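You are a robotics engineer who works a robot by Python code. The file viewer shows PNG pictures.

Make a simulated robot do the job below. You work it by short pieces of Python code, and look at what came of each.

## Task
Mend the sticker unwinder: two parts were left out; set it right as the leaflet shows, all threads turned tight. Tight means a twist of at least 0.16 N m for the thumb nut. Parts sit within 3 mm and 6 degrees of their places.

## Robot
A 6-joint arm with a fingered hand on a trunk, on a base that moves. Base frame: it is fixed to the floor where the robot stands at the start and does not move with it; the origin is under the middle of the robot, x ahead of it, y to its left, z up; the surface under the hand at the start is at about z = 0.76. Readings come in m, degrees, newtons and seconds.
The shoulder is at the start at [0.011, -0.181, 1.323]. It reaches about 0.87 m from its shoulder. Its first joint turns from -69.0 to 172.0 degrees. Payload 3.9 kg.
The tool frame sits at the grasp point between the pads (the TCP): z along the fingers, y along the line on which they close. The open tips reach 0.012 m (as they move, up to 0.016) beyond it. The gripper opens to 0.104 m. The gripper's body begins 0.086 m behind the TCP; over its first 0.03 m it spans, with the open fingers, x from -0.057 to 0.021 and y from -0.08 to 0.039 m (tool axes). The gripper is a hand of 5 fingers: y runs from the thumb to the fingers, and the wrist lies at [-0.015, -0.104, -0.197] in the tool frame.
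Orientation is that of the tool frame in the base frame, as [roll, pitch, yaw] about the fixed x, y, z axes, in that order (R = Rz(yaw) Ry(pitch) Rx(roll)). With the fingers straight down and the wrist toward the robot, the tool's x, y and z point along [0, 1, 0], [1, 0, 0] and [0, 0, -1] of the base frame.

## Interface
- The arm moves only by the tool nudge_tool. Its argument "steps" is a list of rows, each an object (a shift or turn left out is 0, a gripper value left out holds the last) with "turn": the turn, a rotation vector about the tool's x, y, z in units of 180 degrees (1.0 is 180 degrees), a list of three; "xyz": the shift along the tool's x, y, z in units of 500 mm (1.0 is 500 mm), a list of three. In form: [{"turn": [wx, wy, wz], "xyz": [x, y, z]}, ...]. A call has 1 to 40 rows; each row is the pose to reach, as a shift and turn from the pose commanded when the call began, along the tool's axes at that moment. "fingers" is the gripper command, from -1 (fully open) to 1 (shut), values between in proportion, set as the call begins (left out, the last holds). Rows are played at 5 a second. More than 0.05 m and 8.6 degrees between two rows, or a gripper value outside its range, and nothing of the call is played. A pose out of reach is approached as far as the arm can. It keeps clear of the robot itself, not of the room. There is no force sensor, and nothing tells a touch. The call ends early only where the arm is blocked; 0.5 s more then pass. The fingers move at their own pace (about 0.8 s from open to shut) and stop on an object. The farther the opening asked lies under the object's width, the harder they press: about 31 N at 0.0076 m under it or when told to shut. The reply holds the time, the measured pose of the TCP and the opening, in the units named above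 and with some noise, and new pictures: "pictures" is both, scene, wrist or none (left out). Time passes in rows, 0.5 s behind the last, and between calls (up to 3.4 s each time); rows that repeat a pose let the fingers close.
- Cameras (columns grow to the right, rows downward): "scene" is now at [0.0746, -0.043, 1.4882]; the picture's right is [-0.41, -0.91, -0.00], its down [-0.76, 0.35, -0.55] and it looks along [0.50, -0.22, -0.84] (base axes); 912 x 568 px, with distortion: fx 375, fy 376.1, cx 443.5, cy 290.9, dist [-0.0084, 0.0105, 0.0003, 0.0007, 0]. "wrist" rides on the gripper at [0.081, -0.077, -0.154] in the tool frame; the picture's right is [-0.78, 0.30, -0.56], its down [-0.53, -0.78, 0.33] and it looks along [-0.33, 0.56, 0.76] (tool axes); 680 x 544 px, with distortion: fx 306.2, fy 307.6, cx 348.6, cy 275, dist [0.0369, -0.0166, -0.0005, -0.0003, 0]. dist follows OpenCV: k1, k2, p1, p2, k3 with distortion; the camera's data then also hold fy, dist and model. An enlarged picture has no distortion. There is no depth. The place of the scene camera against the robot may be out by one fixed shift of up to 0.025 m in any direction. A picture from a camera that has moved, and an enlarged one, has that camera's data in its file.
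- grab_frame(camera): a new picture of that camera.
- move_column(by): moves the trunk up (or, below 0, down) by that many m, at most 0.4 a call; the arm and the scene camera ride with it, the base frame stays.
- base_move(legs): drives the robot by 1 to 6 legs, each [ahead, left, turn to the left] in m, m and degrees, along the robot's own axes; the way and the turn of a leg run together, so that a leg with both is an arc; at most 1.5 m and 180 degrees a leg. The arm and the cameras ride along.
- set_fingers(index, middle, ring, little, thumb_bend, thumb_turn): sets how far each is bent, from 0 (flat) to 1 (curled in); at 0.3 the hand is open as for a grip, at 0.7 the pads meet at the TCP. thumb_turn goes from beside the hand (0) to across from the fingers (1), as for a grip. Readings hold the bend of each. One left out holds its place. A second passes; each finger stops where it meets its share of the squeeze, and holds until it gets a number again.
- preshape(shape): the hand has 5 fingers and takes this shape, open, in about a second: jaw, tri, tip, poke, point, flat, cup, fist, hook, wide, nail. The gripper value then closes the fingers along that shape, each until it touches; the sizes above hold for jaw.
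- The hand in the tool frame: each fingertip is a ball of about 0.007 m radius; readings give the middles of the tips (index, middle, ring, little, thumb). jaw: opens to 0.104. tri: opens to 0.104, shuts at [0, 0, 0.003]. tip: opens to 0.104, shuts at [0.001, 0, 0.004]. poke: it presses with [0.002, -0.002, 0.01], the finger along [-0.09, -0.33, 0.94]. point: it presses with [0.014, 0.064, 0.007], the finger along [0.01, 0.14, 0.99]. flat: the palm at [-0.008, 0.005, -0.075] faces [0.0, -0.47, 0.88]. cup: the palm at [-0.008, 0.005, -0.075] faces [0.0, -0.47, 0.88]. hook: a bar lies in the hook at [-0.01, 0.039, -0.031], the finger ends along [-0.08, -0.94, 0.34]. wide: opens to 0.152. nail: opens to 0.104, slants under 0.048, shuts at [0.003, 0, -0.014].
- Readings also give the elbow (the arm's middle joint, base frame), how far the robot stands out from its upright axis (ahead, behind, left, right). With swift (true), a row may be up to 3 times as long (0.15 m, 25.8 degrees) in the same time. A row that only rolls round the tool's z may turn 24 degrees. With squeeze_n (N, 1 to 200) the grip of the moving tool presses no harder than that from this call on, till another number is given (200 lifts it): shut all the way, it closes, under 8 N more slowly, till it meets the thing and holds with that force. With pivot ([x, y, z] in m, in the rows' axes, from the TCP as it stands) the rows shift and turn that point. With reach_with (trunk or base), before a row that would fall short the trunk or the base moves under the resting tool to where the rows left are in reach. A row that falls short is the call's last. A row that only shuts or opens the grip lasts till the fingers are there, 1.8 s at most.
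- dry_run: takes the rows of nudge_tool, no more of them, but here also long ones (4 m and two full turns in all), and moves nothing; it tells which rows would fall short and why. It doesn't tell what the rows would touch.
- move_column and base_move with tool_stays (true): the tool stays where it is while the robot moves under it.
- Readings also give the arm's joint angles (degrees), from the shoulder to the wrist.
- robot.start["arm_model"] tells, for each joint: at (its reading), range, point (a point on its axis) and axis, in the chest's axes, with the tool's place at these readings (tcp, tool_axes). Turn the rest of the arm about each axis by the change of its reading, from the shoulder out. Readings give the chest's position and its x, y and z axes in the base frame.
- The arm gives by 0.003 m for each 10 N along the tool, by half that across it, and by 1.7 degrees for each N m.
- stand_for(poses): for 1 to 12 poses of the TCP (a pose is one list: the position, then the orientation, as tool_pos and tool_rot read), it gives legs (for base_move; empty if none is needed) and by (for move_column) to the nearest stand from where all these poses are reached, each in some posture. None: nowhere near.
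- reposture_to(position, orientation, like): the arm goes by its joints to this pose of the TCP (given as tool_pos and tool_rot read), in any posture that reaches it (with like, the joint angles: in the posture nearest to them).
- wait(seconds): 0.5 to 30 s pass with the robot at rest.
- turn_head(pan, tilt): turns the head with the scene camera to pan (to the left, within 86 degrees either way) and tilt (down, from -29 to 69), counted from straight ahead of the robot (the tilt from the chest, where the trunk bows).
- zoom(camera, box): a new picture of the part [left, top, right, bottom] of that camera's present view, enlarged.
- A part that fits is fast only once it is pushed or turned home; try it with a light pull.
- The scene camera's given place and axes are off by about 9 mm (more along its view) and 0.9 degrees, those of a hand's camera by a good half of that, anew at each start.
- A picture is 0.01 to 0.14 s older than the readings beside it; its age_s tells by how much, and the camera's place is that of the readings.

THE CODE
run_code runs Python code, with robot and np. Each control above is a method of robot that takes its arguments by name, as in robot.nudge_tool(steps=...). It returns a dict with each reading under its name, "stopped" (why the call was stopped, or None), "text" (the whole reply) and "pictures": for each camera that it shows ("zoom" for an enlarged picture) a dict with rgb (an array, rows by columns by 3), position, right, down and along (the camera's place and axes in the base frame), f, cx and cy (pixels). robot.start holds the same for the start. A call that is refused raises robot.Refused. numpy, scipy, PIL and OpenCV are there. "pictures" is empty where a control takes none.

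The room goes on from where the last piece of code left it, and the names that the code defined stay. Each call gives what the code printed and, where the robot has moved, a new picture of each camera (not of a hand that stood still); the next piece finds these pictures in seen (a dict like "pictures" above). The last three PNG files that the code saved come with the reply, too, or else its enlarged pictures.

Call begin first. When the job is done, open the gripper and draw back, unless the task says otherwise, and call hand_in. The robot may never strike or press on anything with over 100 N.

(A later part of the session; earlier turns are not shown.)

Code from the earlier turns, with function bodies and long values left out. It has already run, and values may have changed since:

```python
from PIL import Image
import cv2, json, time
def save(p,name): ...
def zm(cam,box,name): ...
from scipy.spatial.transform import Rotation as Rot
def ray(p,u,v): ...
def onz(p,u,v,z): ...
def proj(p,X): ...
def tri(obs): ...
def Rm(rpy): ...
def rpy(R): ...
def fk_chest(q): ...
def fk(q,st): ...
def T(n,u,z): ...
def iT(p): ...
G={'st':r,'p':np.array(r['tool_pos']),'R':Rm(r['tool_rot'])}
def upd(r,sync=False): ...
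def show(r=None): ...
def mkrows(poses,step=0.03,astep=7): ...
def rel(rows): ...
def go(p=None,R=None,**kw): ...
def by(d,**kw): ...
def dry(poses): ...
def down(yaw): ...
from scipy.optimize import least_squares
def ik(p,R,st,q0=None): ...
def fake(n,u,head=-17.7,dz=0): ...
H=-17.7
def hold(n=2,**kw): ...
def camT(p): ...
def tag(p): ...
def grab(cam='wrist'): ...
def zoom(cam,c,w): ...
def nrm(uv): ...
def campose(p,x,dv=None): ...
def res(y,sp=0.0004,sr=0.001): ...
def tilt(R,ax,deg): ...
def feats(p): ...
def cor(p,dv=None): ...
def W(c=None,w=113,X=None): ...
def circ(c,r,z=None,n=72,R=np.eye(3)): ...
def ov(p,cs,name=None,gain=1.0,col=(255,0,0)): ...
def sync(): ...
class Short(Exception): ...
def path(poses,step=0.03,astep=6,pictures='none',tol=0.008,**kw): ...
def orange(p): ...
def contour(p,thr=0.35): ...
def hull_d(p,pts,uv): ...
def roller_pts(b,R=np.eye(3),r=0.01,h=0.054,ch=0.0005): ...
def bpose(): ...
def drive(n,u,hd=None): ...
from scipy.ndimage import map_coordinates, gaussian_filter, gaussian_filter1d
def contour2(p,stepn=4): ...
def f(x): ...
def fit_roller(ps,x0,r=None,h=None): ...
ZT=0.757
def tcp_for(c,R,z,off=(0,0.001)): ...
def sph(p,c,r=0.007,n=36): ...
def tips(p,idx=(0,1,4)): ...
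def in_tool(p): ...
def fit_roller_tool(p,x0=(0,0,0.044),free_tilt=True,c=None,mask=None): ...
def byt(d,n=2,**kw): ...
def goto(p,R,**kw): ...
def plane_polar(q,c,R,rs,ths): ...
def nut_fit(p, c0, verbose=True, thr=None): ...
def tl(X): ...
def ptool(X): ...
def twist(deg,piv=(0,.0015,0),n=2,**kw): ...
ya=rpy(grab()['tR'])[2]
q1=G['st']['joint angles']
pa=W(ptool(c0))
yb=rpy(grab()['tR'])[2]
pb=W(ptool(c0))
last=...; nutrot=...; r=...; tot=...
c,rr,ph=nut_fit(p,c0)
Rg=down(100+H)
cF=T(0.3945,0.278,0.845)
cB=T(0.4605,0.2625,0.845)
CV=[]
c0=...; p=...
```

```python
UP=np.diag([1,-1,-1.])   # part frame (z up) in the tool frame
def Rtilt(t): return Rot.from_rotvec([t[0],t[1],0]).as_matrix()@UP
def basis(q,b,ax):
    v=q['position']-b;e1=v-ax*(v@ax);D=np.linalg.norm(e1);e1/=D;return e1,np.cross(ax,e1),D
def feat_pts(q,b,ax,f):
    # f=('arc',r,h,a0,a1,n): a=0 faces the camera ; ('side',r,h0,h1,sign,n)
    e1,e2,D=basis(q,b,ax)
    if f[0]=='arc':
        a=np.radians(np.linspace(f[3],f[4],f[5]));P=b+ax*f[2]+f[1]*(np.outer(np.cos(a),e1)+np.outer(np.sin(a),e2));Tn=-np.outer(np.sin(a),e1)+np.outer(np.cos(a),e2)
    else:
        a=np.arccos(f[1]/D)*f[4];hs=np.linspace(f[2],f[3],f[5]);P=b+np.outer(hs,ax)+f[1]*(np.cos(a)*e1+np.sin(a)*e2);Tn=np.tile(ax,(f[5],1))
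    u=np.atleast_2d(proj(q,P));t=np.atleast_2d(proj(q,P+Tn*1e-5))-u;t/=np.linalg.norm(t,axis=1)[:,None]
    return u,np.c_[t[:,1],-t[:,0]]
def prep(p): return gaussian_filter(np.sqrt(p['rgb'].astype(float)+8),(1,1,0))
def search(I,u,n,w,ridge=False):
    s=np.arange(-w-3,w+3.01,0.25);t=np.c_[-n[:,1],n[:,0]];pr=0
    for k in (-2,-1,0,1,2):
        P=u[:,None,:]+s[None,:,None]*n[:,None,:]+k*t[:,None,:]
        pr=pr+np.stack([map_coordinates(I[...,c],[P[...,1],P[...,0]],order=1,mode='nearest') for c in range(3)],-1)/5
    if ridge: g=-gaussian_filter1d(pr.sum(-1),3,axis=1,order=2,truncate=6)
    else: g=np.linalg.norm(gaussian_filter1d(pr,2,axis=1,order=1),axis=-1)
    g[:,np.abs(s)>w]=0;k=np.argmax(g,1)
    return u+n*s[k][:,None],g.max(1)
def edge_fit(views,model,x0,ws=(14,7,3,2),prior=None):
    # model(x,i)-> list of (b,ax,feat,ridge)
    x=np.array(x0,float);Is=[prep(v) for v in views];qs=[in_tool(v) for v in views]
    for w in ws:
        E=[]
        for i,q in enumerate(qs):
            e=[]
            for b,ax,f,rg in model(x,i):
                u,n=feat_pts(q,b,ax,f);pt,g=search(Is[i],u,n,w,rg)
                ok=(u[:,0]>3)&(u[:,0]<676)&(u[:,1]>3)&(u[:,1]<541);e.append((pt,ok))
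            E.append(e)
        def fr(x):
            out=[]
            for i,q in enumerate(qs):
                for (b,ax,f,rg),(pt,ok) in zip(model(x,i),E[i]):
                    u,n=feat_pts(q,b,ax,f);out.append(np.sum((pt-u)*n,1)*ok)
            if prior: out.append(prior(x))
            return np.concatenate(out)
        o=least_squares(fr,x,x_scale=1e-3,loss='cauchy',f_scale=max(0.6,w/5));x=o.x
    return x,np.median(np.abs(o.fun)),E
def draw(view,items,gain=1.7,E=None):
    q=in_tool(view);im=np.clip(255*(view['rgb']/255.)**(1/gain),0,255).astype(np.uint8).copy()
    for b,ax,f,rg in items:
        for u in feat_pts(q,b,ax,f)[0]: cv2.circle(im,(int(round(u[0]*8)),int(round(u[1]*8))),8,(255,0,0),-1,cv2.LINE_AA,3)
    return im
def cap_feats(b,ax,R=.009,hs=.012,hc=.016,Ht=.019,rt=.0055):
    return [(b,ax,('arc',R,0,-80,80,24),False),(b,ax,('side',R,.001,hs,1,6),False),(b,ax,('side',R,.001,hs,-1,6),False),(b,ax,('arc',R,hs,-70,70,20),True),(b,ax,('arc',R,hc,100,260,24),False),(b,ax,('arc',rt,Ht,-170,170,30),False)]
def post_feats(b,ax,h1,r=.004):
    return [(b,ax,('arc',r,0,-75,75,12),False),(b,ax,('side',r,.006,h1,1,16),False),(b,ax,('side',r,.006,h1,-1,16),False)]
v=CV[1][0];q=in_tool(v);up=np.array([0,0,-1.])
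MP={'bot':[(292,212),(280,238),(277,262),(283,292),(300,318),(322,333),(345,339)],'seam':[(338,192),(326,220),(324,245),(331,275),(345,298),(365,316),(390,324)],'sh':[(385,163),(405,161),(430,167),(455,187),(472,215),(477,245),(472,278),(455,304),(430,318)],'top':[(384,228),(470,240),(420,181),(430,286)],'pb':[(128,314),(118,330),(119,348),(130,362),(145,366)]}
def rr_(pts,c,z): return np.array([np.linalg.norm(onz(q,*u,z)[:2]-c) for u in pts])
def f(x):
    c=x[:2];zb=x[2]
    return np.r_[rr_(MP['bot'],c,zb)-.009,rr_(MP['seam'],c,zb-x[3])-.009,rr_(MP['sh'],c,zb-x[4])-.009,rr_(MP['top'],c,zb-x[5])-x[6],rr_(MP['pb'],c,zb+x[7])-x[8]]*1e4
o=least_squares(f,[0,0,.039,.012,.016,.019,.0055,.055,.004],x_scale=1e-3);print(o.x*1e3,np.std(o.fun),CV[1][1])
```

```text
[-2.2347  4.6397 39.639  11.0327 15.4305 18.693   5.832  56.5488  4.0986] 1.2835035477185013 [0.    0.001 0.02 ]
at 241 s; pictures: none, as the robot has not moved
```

```python
def model(x,i):
    b=x[3*i:3*i+3];hs,hc,Ht,rt,L,rp=x[6:12];ax=Rtilt(x[12:14])[:,2]
    return cap_feats(b,ax,.009,hs,hc,Ht,rt)+post_feats(b-ax*L,ax,.040,rp)
x0=np.r_[o.x[:3]+[0,0,.035],o.x[:3],.011,.0154,.0187,.0058,.0565,.004,0,0]
x,e,E=edge_fit([CV[0][0],CV[1][0]],model,x0,ws=(8,4,2),prior=lambda x:x[12:14]*300)
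print(x*1e3,e)
Image.fromarray(np.hstack([draw(CV[i][0],model(x,i)) for i in (0,1)])).save('a.png')
```

```text
[-2.6935  4.4035 74.9069 -2.4372  4.8613 40.2797 11.1099 15.0052 18.7627
  5.8881 56.2039  3.9846  9.5811 -0.2211] 0.2325958452821461
at 241 s; pictures: a.png
```

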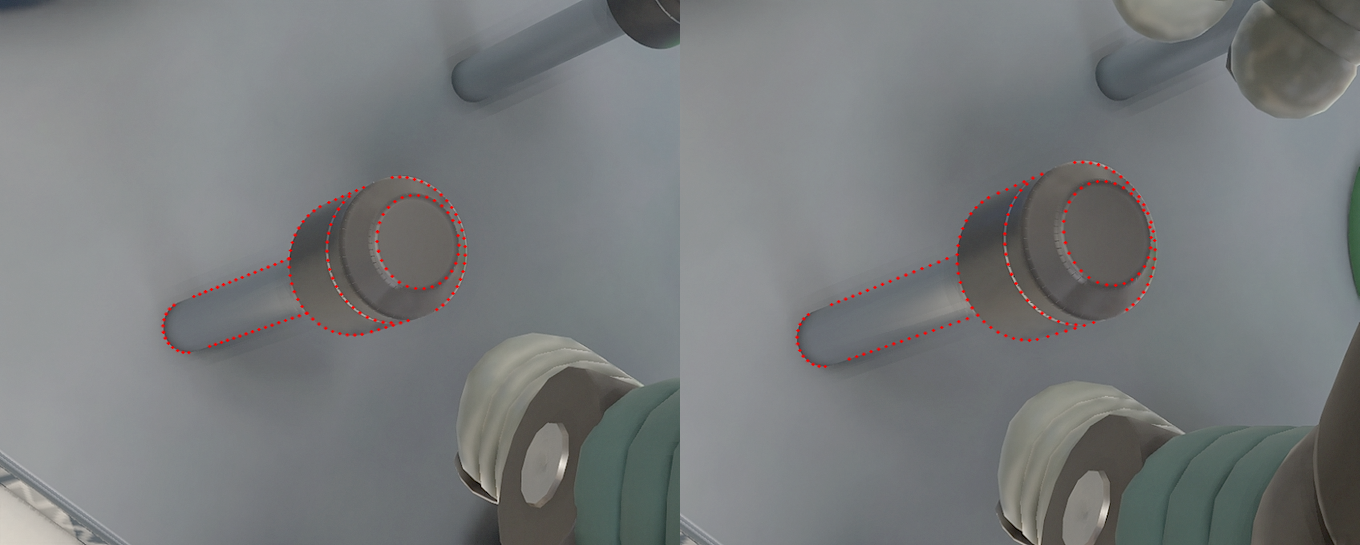

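```python
CAPD=dict(R=.009,hs=.0111,hc=.0150,Ht=.01876,rt=.00589);LP=.0562
def fit_cap(p,b0,post=False,tilt0=(0.005,0),tw=60,ws=(12,6,3,2),name=None,verbose=True):
    def model(x,i):
        ax=Rtilt(x[3:5])[:,2];return cap_feats(x[:3],ax,**CAPD)+(post_feats(x[:3]-ax*LP,ax,.040) if post else [])
    x,e,E=edge_fit([p],model,np.r_[b0,tilt0],ws=ws,prior=lambda x:(x[3:5]-tilt0)*tw)
    if name: Image.fromarray(draw(p,model(x,0))).save(name)
    if verbose: print('cap bottom',np.round(x[:3]*1e3,2),'tilt',np.round(np.degrees(x[3:5]),2),'res',round(e,2))
    return x[:3],x[3:5]
b,t=fit_cap(CV[1][0],x[3:6],post=True)
tgt=np.array([0,.0013,.014])
byt([b[0]-tgt[0],b[1]-tgt[1],0]);go(G['p']+G['R']@np.array([0,0,b[2]-tgt[2]]),step=0.007);hold(2)
p=W(ptool(tgt+[0,0,.005]));b,t=fit_cap(p,tgt,post=True,name='a.png');show()
```

```text
cap bottom [-2.55  4.96 40.52] tilt [0.58 0.02] res 0.26
cap bottom [ 0.77  1.9  14.65] tilt [0.64 0.1 ] res 0.27
t 242.8 pos [0.4621, 0.1435, 0.8386] rot [179.9, -0.2, 82.5] open 0.0404 err mm [-0.5  1.4  0.1] q [-5.0, 7.4, 0.0, 110.3, 12.7, -68.2, -8.0]
at 243 s; pictures: scene, wrist, a.png
```

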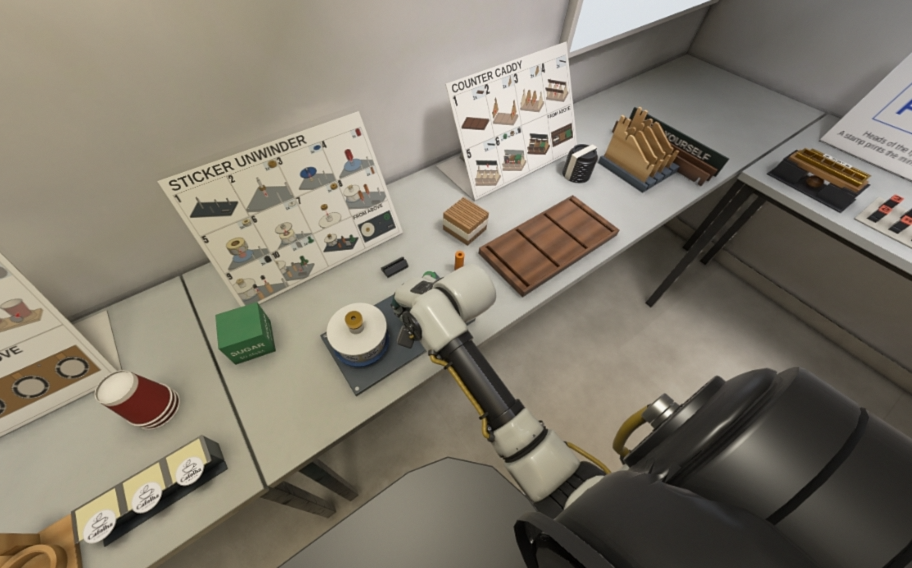

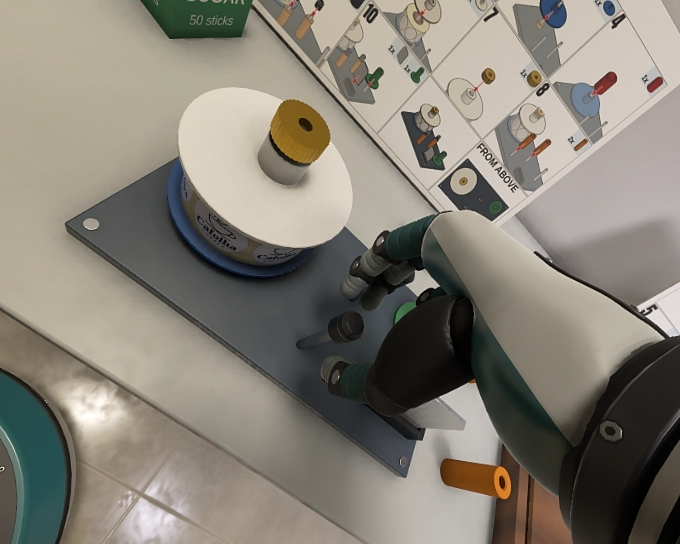

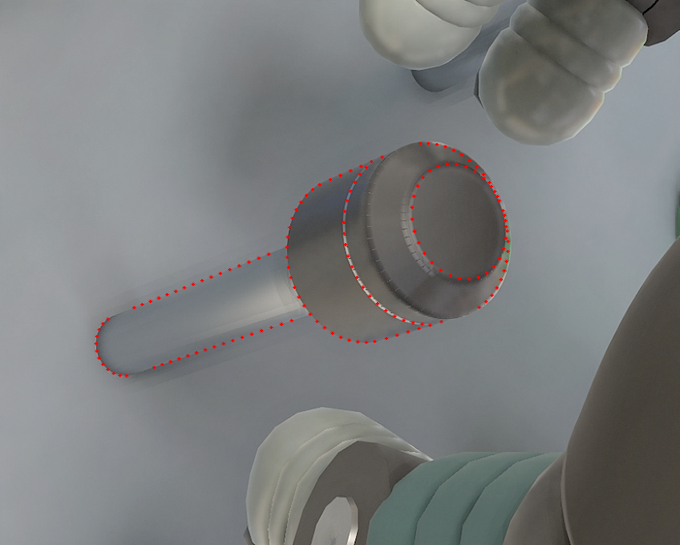

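```python
byt([0.0005,0.0005,0.0005]);hold(1)
ZC=ptool(tgt+[0,0,.005])
p=W(ZC);b,t=fit_cap(p,tgt,post=True);REF_F=dict(p=G['p'].copy(),R=G['R'].copy(),b=b,t=t,img=p,full=grab())
hold(1,fingers=1,squeeze_n=7);hold(2);r=hold(3,fingers=1,squeeze_n=15);print(r['opening'],r['fingertips'])
p=W(ZC);b,t=fit_cap(p,b,post=True,name='a.png',ws=(8,4,2));show()
```

```text
cap bottom [ 0.06  0.75 13.69] tilt [0.6  0.06] res 0.25
0.0096 [[0.0099, 0.01, 0.0044], [-0.0096, 0.0078, 0.0033], [-0.0255, -0.0055, -0.0639], [-0.0376, -0.0051, -0.0701], [-0.0001, -0.015, 0.0016]]
cap bottom [ 0.16  0.39 13.18] tilt [0.58 0.01] res 0.42
t 247.4 pos [0.4635, 0.1451, 0.8384] rot [179.9, -0.2, 82.5] open 0.0096 err mm [0.3 2.6 0.4] q [-4.9, 7.2, 0.0, 110.1, 12.6, -68.1, -8.2]
at 247 s; pictures: scene, wrist, a.png
```

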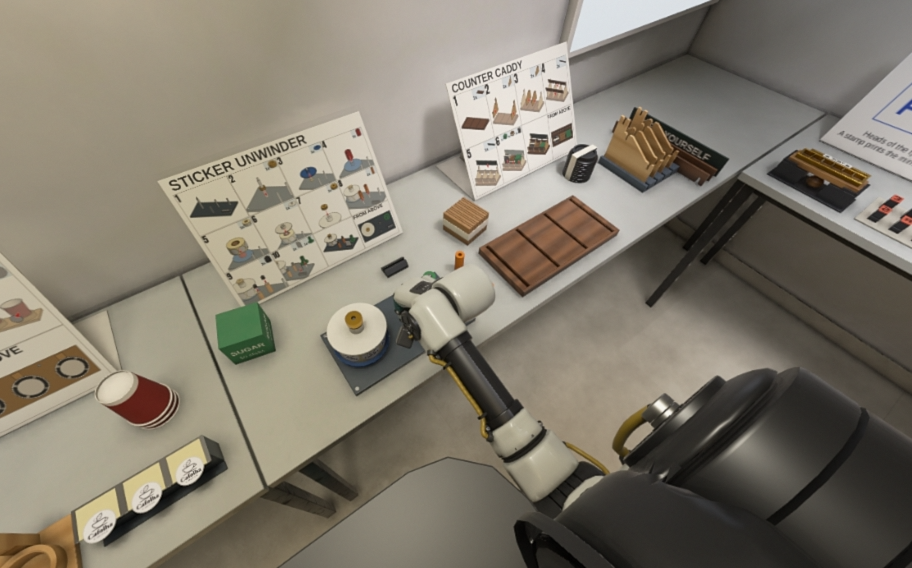

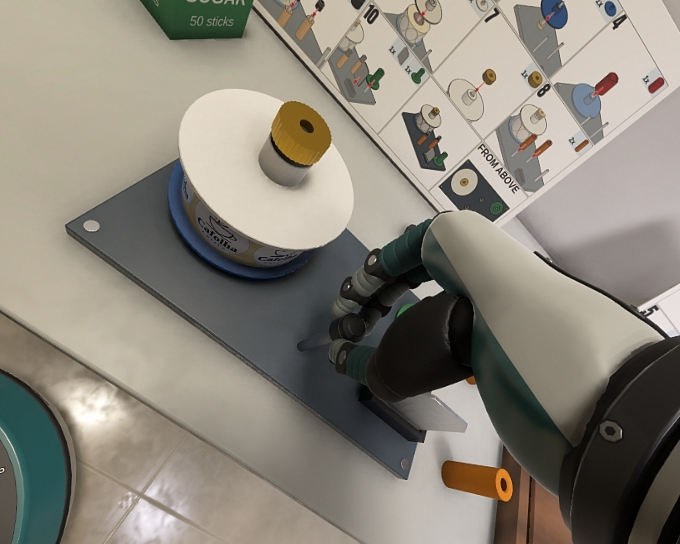

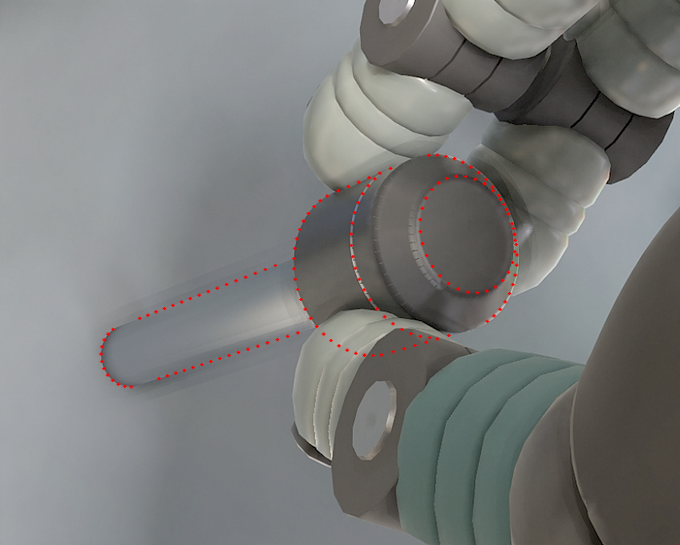

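```python
def fit_post(p,b0,t0,h1=.04,ws=(12,6,3,2),sig=.0004,verbose=True):
    # base centre; the horizontal position along the line of sight is held near the guess
    q=in_tool(p);ax=Rtilt(t0)[:,2];e1,e2,D=basis(q,np.array(b0),ax)
    x,e,E=edge_fit([p],lambda x,i:post_feats(x,ax,h1),b0,ws=ws,prior=lambda x:np.array([(x-b0)@e1/sig*3]))
    if verbose: print('post base',np.round(x*1e3,2),'res',round(e,2))
    return x
pb=b-Rtilt(t)[:,2]*LP;tF=t.copy();bc=b.copy();z0=G['p'][2]
for i in range(5):
    by([0,0,0.0015]);r=hold(1);p=W(ZC);print('cmd',round((G['p'][2]-z0)*1e3,1),'read',round((r['tool_pos'][2]-z0)*1e3,1),r['opening'])
    pb=fit_post(p,pb+[0,0,.0007],tF);bc,tc=fit_cap(p,bc,ws=(10,5,2),name='a.png');print('  gap',round((pb[2]-bc[2])*1e3,2))
```

```text
cmd 1.5 read 0.8 0.0073
post base [ 0.31 -0.05 70.88] res 0.26
cap bottom [ 0.56  0.43 13.98] tilt [0.03 0.03] res 0.62
  gap 56.9
cmd 3.0 read 1.1 0.0071
post base [ 0.72  0.37 70.94] res 0.23
cap bottom [ 0.78  0.95 14.46] tilt [0.22 0.08] res 0.53
  gap 56.47
cmd 4.5 read 1.9 0.0068
post base [ 0.48  0.13 71.24] res 0.26
cap bottom [ 0.59  0.6  14.61] tilt [ 0.25 -0.04] res 0.43
  gap 56.63
cmd 6.0 read 5.7 0.0077
post base [ 1.27  0.9  75.12] res 1.02
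cap bottom [ 1.22  0.01 12.59] tilt [1.38 0.43] res 0.65
  gap 62.53
cmd 7.5 read 6.1 0.0077
post base [ 0.81  0.47 74.8 ] res 0.19
cap bottom [ 0.63  0.74 13.42] tilt [2.01 0.25] res 0.63
  gap 61.38
at 252 s; pictures: scene, wrist, a.png
```

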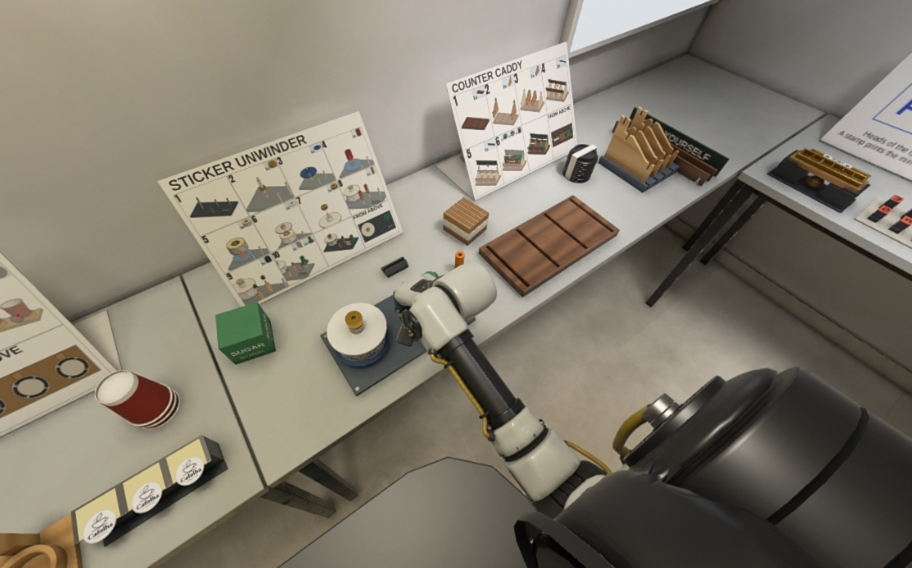

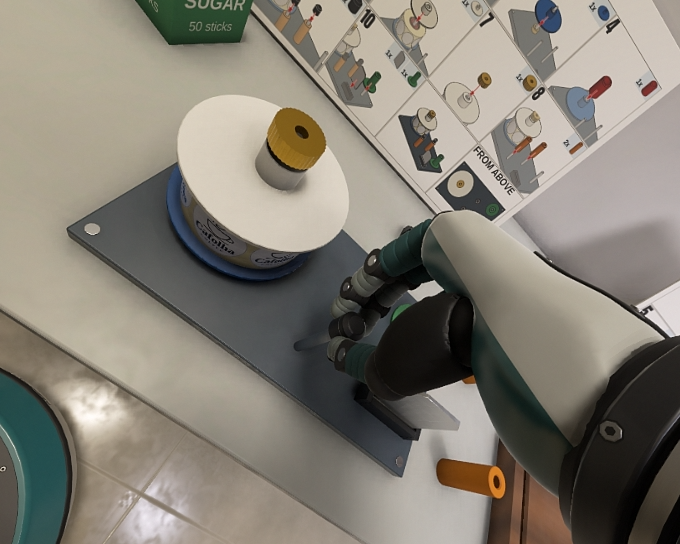

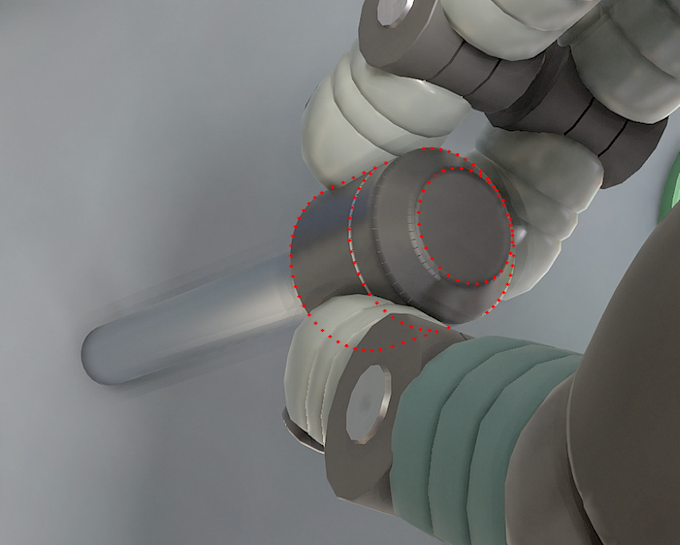

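```python
for i in range(4):
    by([0,0,0.003],step=0.0015);r=hold(1);p=W(ZC);print('cmd',round((G['p'][2]-z0)*1e3,1),'read',round((r['tool_pos'][2]-z0)*1e3,1),r['opening'],np.array(r['fingertips'])[[0,1,4]].ravel()*1e3)
    pb=fit_post(p,pb+[0,0,.003],tF);bc,tc=fit_cap(p,bc,ws=(10,5,2),name='a.png');print('  gap',round((pb[2]-bc[2])*1e3,2))
hold(2,fingers=1,squeeze_n=9)
by([0,0,0.02],step=0.005);r=hold(1);p=W(ZC+[-15,0],130);bc,tc=fit_cap(p,bc,ws=(10,5,2),name='b.png');print(r['opening'],np.array(r['fingertips'])[[0,1,4]].ravel()*1e3);PF1=(p,G['p'].copy())
```

```text
cmd 10.5 read 8.1 0.0082 [  9.7   9.5   4.   -8.6   7.2   3.7   0.  -15.2   2.8]
post base [ 0.32 -0.04 79.04] res 0.26
cap bottom [ 0.21  0.21 13.62] tilt [2.26 0.98] res 0.78
  gap 65.42
cmd 13.5 read 14.0 0.0077 [  9.8   8.    3.8  -9.    7.5   3.7  -0.8 -14.4   3. ]
post base [ 0.78  0.41 83.13] res 0.23
cap bottom [-0.15  0.33 14.02] tilt [3.2  2.34] res 0.83
  gap 69.11
cmd 16.5 read 17.1 0.0078 [  9.8   8.    3.8  -9.    7.5   3.7   0.2 -15.3   3.7]
post base [ 0.52  0.12 87.17] res 0.21
cap bottom [ 0.07  0.36 14.  ] tilt [2.95 1.88] res 0.72
  gap 73.17
cmd 19.5 read 19.2 0.0078 [  9.8   8.    3.8  -9.    7.5   3.7   0.2 -15.3   3.7]
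post base [ 0.4   0.01 87.96] res 0.22
cap bottom [ 0.04  0.32 14.05] tilt [3.16 1.83] res 0.86
  gap 73.91
cap bottom [ 0.47 -0.42 12.66] tilt [-0.13  0.84] res 0.66
0.0078 [  8.7   8.9   4.   -8.7   7.    4.2  -0.1 -16.1   2.7]
at 260 s; pictures: scene, wrist, a.png, b.png
```

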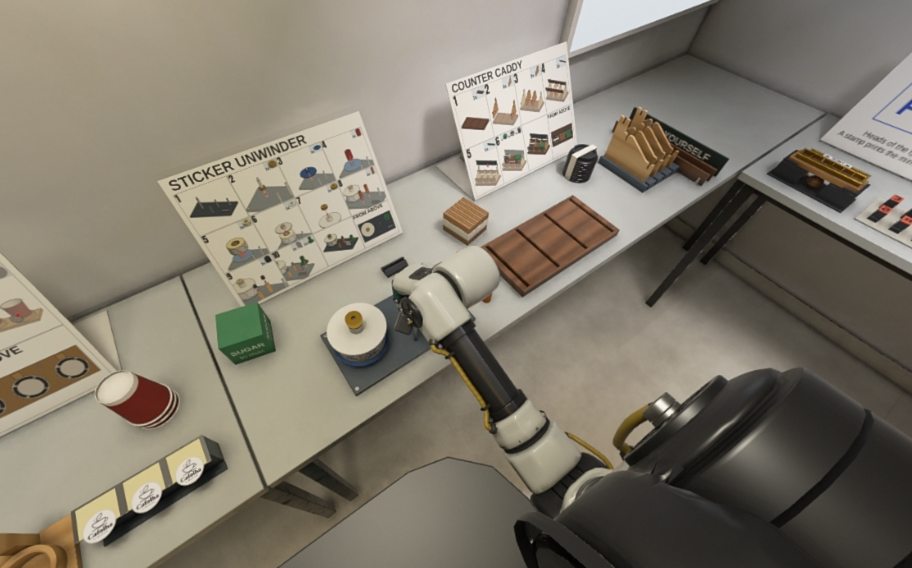

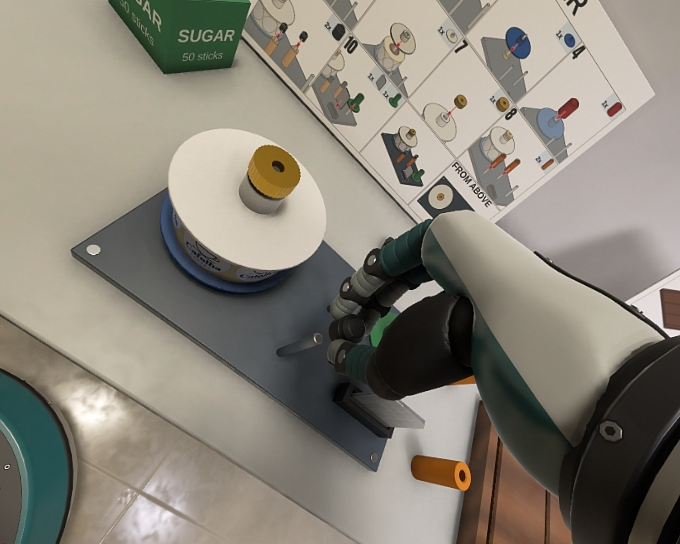

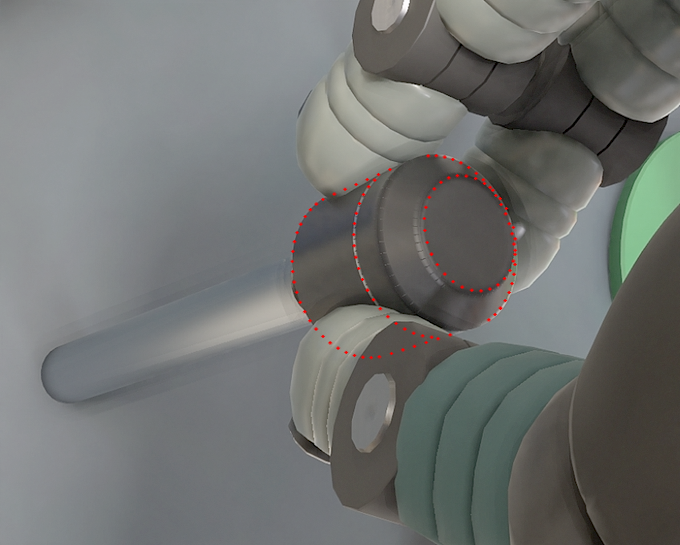

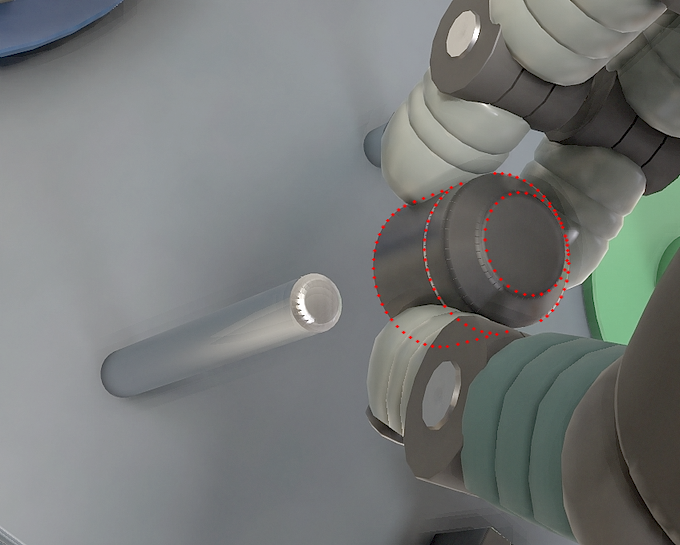

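```python
go(np.r_[G['p'][:2],0.94],step=0.015);hold(1)
def side(d):
    # base sideways; keep the commanded pose consistent with the ride
    x,y,h=G['st']['robot x, y, heading'];R0=Rm([0,0,h]);pl=R0.T@(G['p']-[x,y,0]);Rl=R0.T@G['R']
    r=robot.base_move(legs=[[d[0],d[1],0]]);G['st']=r
    x,y,h=r['robot x, y, heading'];R0=Rm([0,0,h]);G['p']=R0@pl+[x,y,0];G['R']=R0@Rl
    print(r.get('stopped'),bpose());hold(1);show()
    return r
def stand(n,u):
    x,y,h=G['st']['robot x, y, heading'];d=Rm([0,0,h]).T@(T(n,u,0)-np.array([x,y,0]));return side([float(d[0]),float(d[1])])
stand(-0.015,0.80)
spotF=T(0.40,0.585,ZT);spotB=T(0.40,0.525,ZT)
print(dry([(tcp_for(spotF,Rg,0.85),Rg),(tcp_for(spotF,Rg,0.77),Rg)]))
goto(tcp_for(spotF,Rg,0.90),Rg,step=0.02);p=W(ZC);bc,tc=fit_cap(p,bc,ws=(10,5,2),name='a.png')
```

```text
None [-0.0164  0.7952 -0.1   ]
t 264.4 pos [0.5464, 0.4054, 0.9378] rot [179.9, -0.2, 82.5] open 0.0078 err mm [-0.3 -2.  -2.2] q [0.0, 10.1, 0.0, 124.3, 14.4, -86.4, -2.9]
would fall short: row 1, 2 (row 1: the arm would meet the robot's body; short by 0.006 m and 0.0 degrees; another posture of the arm reaches the last pose; with reach_with the robot looks for a place from which the rows are in reach)
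fingertips at the last pose, as now bent (base frame): [[0.569, 0.443, 0.766], [0.566, 0.425, 0.766], [0.551, 0.41, 0.835], [0.548, 0.399, 0.84], [0.543, 0.437, 0.767]]
cap bottom [ 0.35 -0.27 12.73] tilt [-0.3   0.99] res 0.48
at 267 s; pictures: scene, wrist, a.png
```

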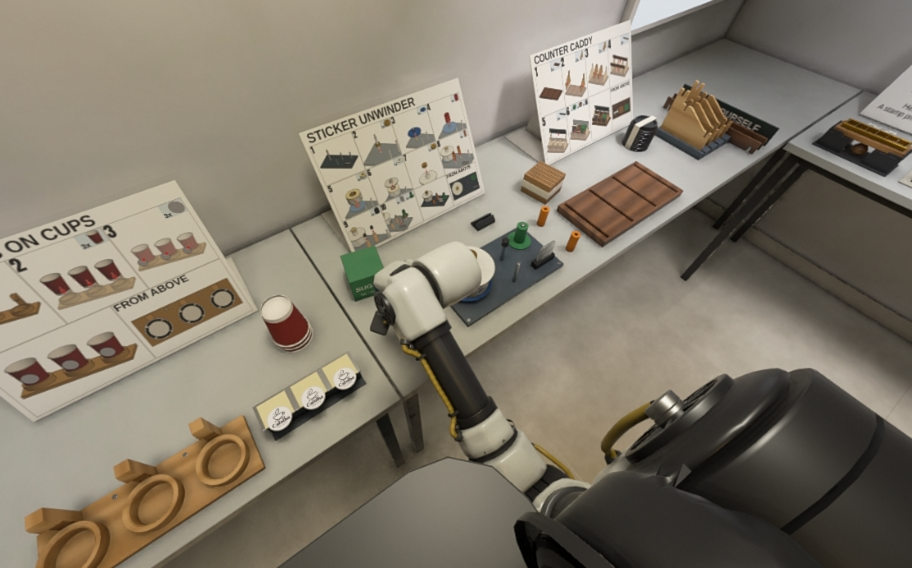

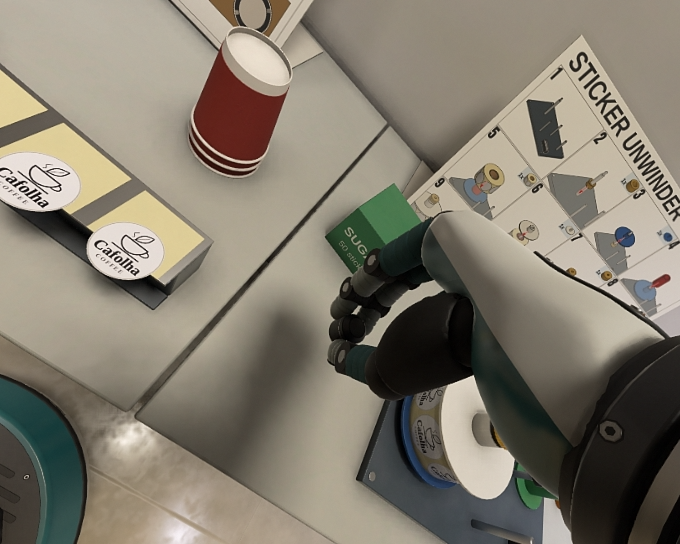

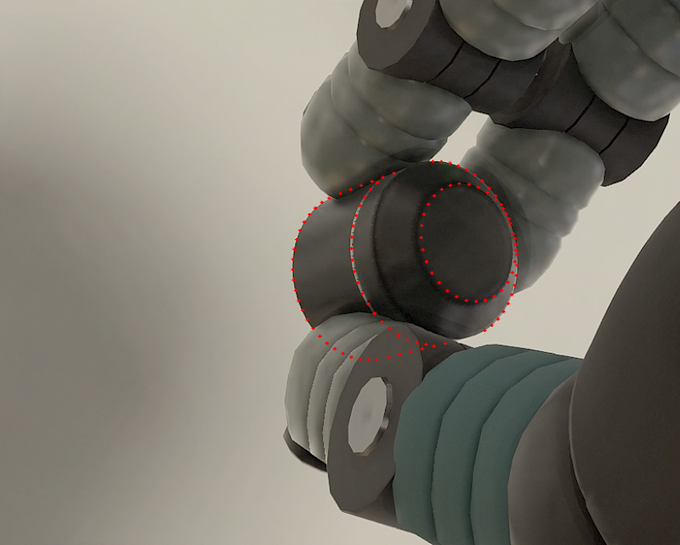

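```python
by([0,0,0.02]);stand(-0.02,0.89)
print(dry([(tcp_for(spotF,Rg,0.90),Rg),(tcp_for(spotF,Rg,0.77),Rg),(tcp_for(spotB,Rg,0.77),Rg)]))
```

```text
None [-0.025   0.8902 -0.2   ]
STOPPED/SHORT None 0.0082 0.5 t: 269.5
tool_pos: [0.5854, 0.5261, 0.9225]
tool_rot: [179.9, -0.2, 82.6]
opening: 0.0089
shape: tri
bend: [0.69, 0.69, 1.0, 1.0, 0.64, 1.0]
fingertips: [[0.0087, 0.0089, 0.004], [-0.0087, 0.007, 0.0042], [-0.0251, -0.004, -0.0647], [-0.0363, -0.0056, -0.0697], [-0.0011, -0.0162, 0.0026]]
joint angles: [0.5, 0.4, 0.0, 121.5, 6.6, -85.1, -8.6]
elbow: [0.2326, 0.6682, 0.9916]
joints allow a turn about the tool's z of: [0.0, -80.0]
trunk travel left (down, up): [-0.425, 0.032]
robot x, y, heading: [0.2467, 0.8555, -17.9]
stands out: [0.471, 0.323, 0.284, 0.296]
chest position: [0.2227, 0.8618, 1.3209]
chest axes: [[0.9522, -0.3053, -0.0036], [0.3053, 0.9522, 0.0018], [0.0029, -0.0028, 1.0]]
head pan, tilt: [-35.0, 55.0]
Traceback (most recent call last):
  File "code56", line 10, in stand
    x,y,h=G['st']['robot x, y, heading'];d=Rm([0,0,h]).T@(T(n,u,0)-np.array([x,y,0]));return side([float(d[0]),float(d[1])])
                                                                                             ~~~~^^^^^^^^^^^^^^^^^^^^^^^^^^^
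  File "code56", line 7, in side
    print(r.get('stopped'),bpose());hold(1);show()
                                    ~~~~^^^
  File "code10", line 2, in hold
    def hold(n=2,**kw): return path([(G['p'],G['R'])]*n,**kw)
                               ~~~~^^^^^^^^^^^^^^^^^^^^^^^^^^
  File "code21", line 17, in path
    print('STOPPED/SHORT',r.get('stopped'),round(e,4),round(ea,1),r['text']);sync();raise Short()
                                                                                    ^^^^^^^^^^^^^
Short
at 270 s; pictures: scene, wrist
```

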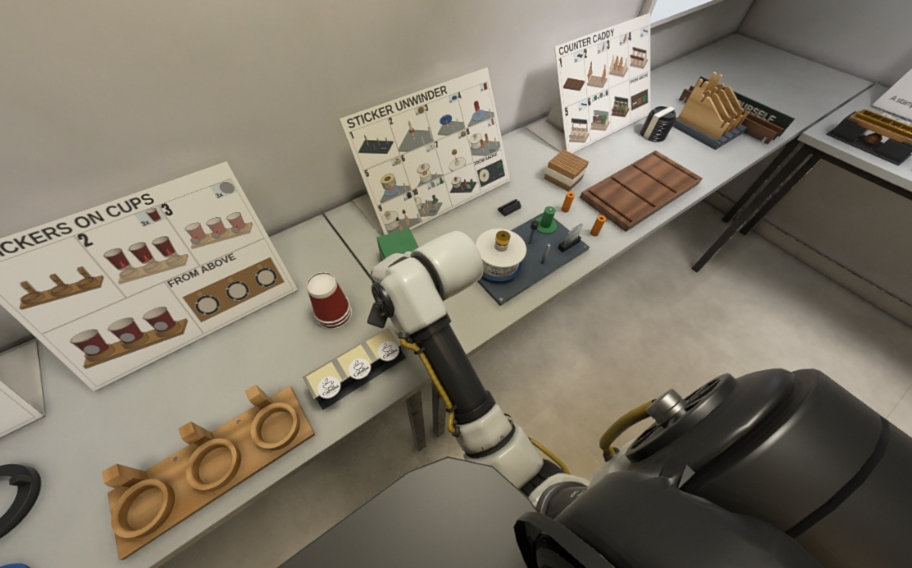

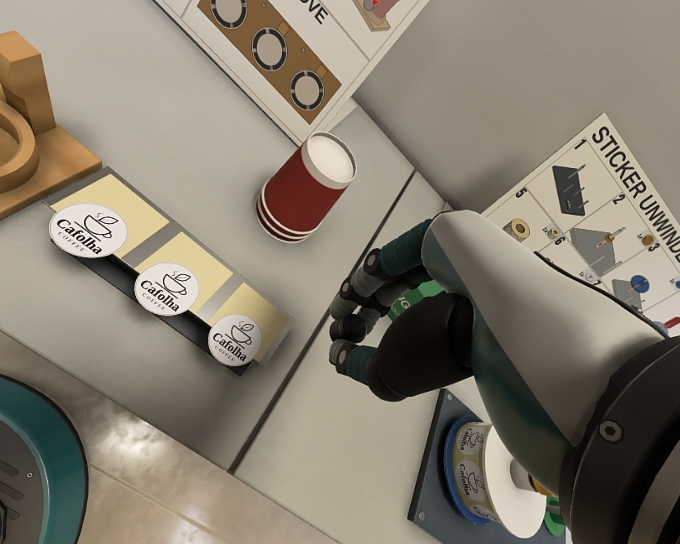

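```python
def side(d):
    r=robot.base_move(legs=[[d[0],d[1],0]]);G['st']=r;R=G['R'];sync()
    print(r.get('stopped'),bpose());return r
def trim(errs):
    G['p']=G['p']+np.mean(errs,0)
def err(): return np.array(G['st']['tool_pos'])-G['p']
def descend(p,R,zs,step=0.012):
    es=[]
    for zz in zs:
        goto(np.r_[p[:2],zz],R,step=step);es.append(err())
    print('errs',np.round(np.array(es)*1e3,1).tolist());trim(es[-3:])
print(dry([(tcp_for(spotF,Rg,0.90),Rg),(tcp_for(spotF,Rg,0.77),Rg),(tcp_for(spotB,Rg,0.77),Rg)]))
descend(tcp_for(spotF,Rg,0.9),Rg,[0.91,0.85,0.815,0.795,0.782],step=0.02);show()
p=W(ZC);bc,tc=fit_cap(p,bc,ws=(10,5,2),name='a.png')
```

```text
every row is in reach
fingertips at the last pose, as now bent (base frame): [[0.55, 0.386, 0.766], [0.547, 0.368, 0.766], [0.533, 0.354, 0.835], [0.529, 0.342, 0.84], [0.524, 0.379, 0.767]]
errs [[1.0, -0.6, 1.0], [0.2, 0.3, -0.4], [0.2, -0.3, -0.1], [-0.5, -0.5, -0.1], [1.1, -0.0, 1.0]]
t 276.7 pos [0.559, 0.4359, 0.783] rot [-180.0, -0.2, 82.0] open 0.009 err mm [0.8 0.3 0.7] q [-4.5, 17.0, 0.0, 97.3, 22.7, -55.6, -9.4]
cap bottom [ 0.09  0.2  13.8 ] tilt [1.51 1.14] res 0.91
at 277 s; pictures: scene, wrist, a.png
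```

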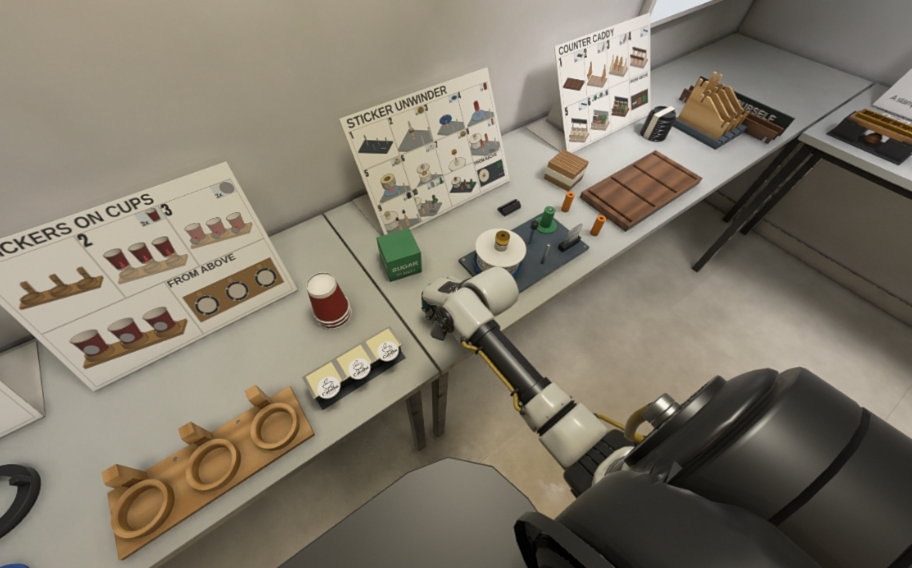

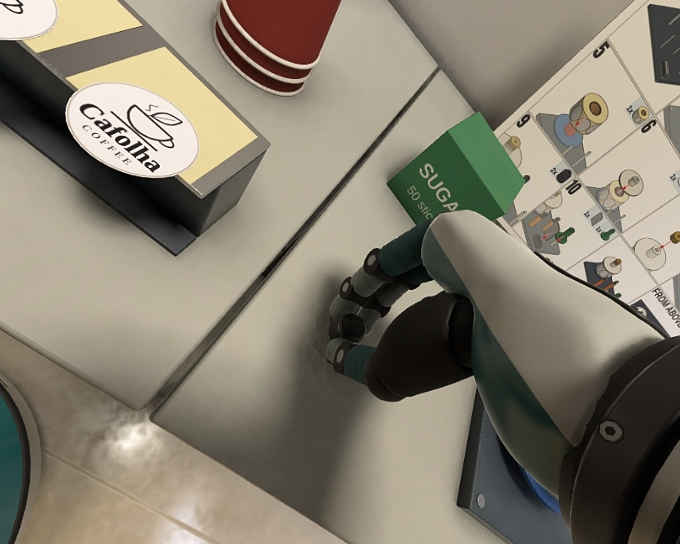

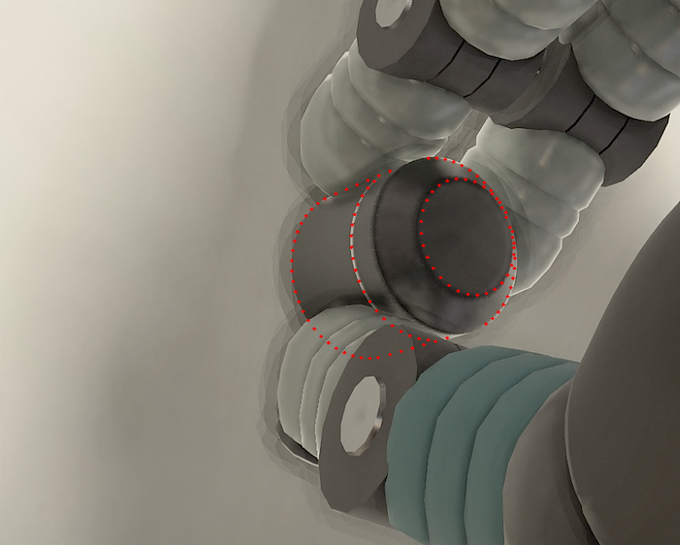

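```python
for zz in [0.775,0.772,0.7703]:
    goto(np.r_[G['p'][:2],zz],Rg,step=0.003);print(np.round(err()*1e3,1),end=' ');p=W(ZC);bc,tc=fit_cap(p,bc,ws=(8,4,2),name='a.png')
hold(2,fingers=1,squeeze_n=3)
r=hold(3,fingers=0.45);print(r['opening']);p=W(ZC);bc,tc=fit_cap(p,bc,ws=(12,6,3,2),name='b.png');show()
```

```text
[-0.7 -0.9 -0.1] cap bottom [ 0.45  1.11 14.05] tilt [-1.7   4.33] res 0.82
[ 1.1 -0.8  0.4] cap bottom [-1.3   3.2  17.17] tilt [-2.65  3.37] res 0.93
[ 0.7 -0.8  2.1] cap bottom [-3.36  5.13 19.57] tilt [-4.34  0.63] res 0.87
0.0311
cap bottom [ 1.31 -0.01 13.91] tilt [4.48 4.29] res 1.03
t 283.0 pos [0.5593, 0.4344, 0.7723] rot [179.9, -0.2, 82.1] open 0.0311 err mm [ 1.1 -1.2  2. ] q [-4.1, 16.5, 0.0, 94.8, 22.9, -53.9, -10.6]
at 283 s; pictures: scene, wrist, a.png, b.png
```

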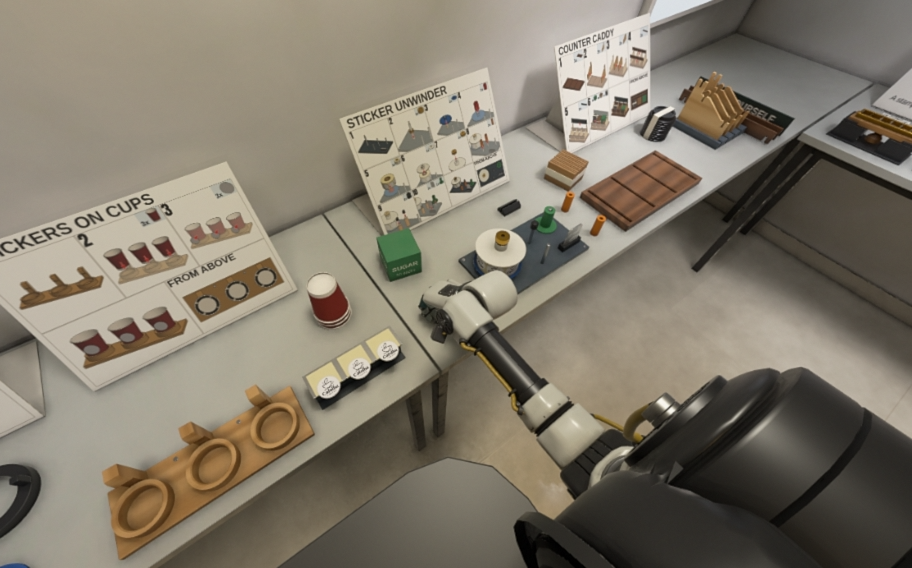

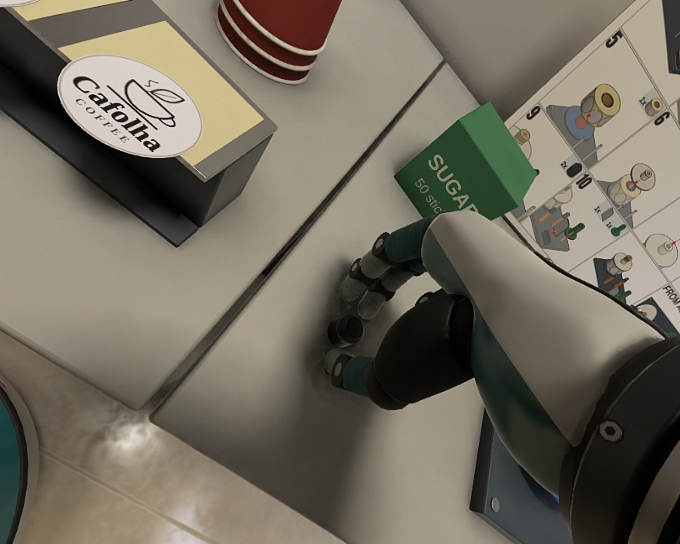

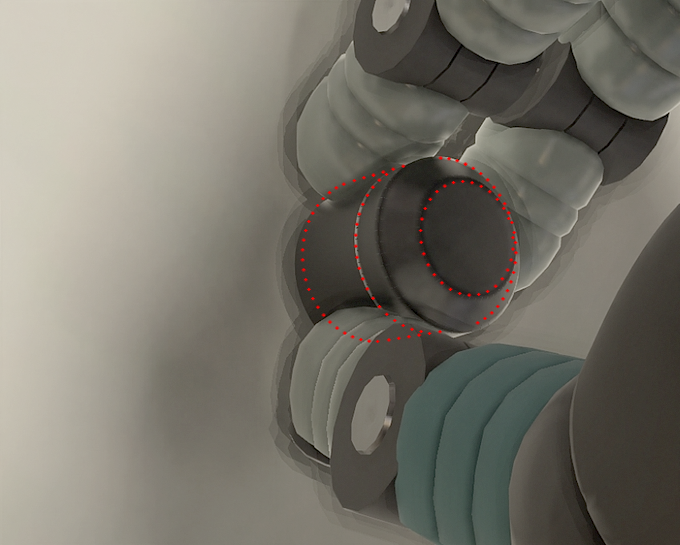

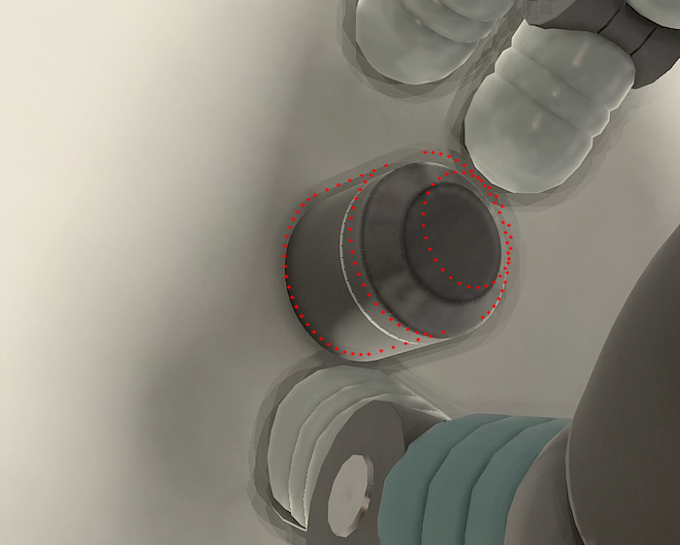

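```python
by([0,0,0.003]);hold(2,fingers=0.3)
def score_maps(p):
    I=prep(p);gy,gx=np.gradient(I,axis=(0,1));S=I.sum(-1)
    return gx,gy,gaussian_filter(S,1.0,order=(0,2)),gaussian_filter(S,1.0,order=(1,1)),gaussian_filter(S,1.0,order=(2,0))
def coarse(p,items,rng=40):
    q=in_tool(p);gx,gy,hxx,hxy,hyy=score_maps(p);acc=np.zeros((2*rng+1,2*rng+1))
    pad=lambda A:np.pad(A,[(rng+1,rng+1),(rng+1,rng+1)]+[(0,0)]*(A.ndim-2))
    gx,gy,hxx,hxy,hyy=map(pad,(gx,gy,hxx,hxy,hyy))
    for b,ax,f,rg in items:
        for u,n in zip(*feat_pts(q,b,ax,f)):
            x,y=int(round(u[0]))+1,int(round(u[1]))+1
            if not(1<=x<680 and 1<=y<544): continue
            sl=(slice(y,y+2*rng+1),slice(x,x+2*rng+1))
            if rg: v=np.clip(-(hxx[sl]*n[0]**2+2*hxy[sl]*n[0]*n[1]+hyy[sl]*n[1]**2),0,None)*2
            else: v=np.linalg.norm(gx[sl]*n[0]+gy[sl]*n[1],axis=-1)
            acc+=np.minimum(v,0.7)
    acc=gaussian_filter(acc,1.0);k=np.unravel_index(np.argmax(acc),acc.shape)
    return np.array([k[1]-rng,k[0]-rng]),acc.max()
def find_cap(p,b0,post=False,tilt0=(0.007,0),tw=150,name=None,rng=45,verbose=True):
    q=in_tool(p);ax=Rtilt(tilt0)[:,2];b0=np.array(b0,float)
    d,sc=coarse(p,cap_feats(b0,ax,**CAPD),rng);b1=onz(q,*(proj(q,b0)+d),b0[2])
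    return fit_cap(p,b1,post=post,tilt0=tilt0,tw=tw,ws=(4,3,2),name=name,verbose=verbose)
p=W(ZC);bc,tc=find_cap(p,[0,0,.017],tw=1000,name='a.png');show()
PARK_F=G['p']+G['R']@bc;print(iT(PARK_F))
by([0,0,0.04],step=0.01);go(np.r_[G['p'][:2],0.94],step=0.025);hold(1)
```

```text
cap bottom [-0.78  1.   17.63] tilt [0.41 0.  ] res 0.51
t 284.5 pos [0.5589, 0.4337, 0.7722] rot [179.9, -0.2, 82.1] open 0.0366 err mm [ 0.7 -1.9 -1.1] q [-4.2, 16.5, 0.0, 95.2, 22.8, -54.0, -10.4]
[0.4005 0.5841 0.7557]
at 288 s; pictures: scene, wrist, a.png
```

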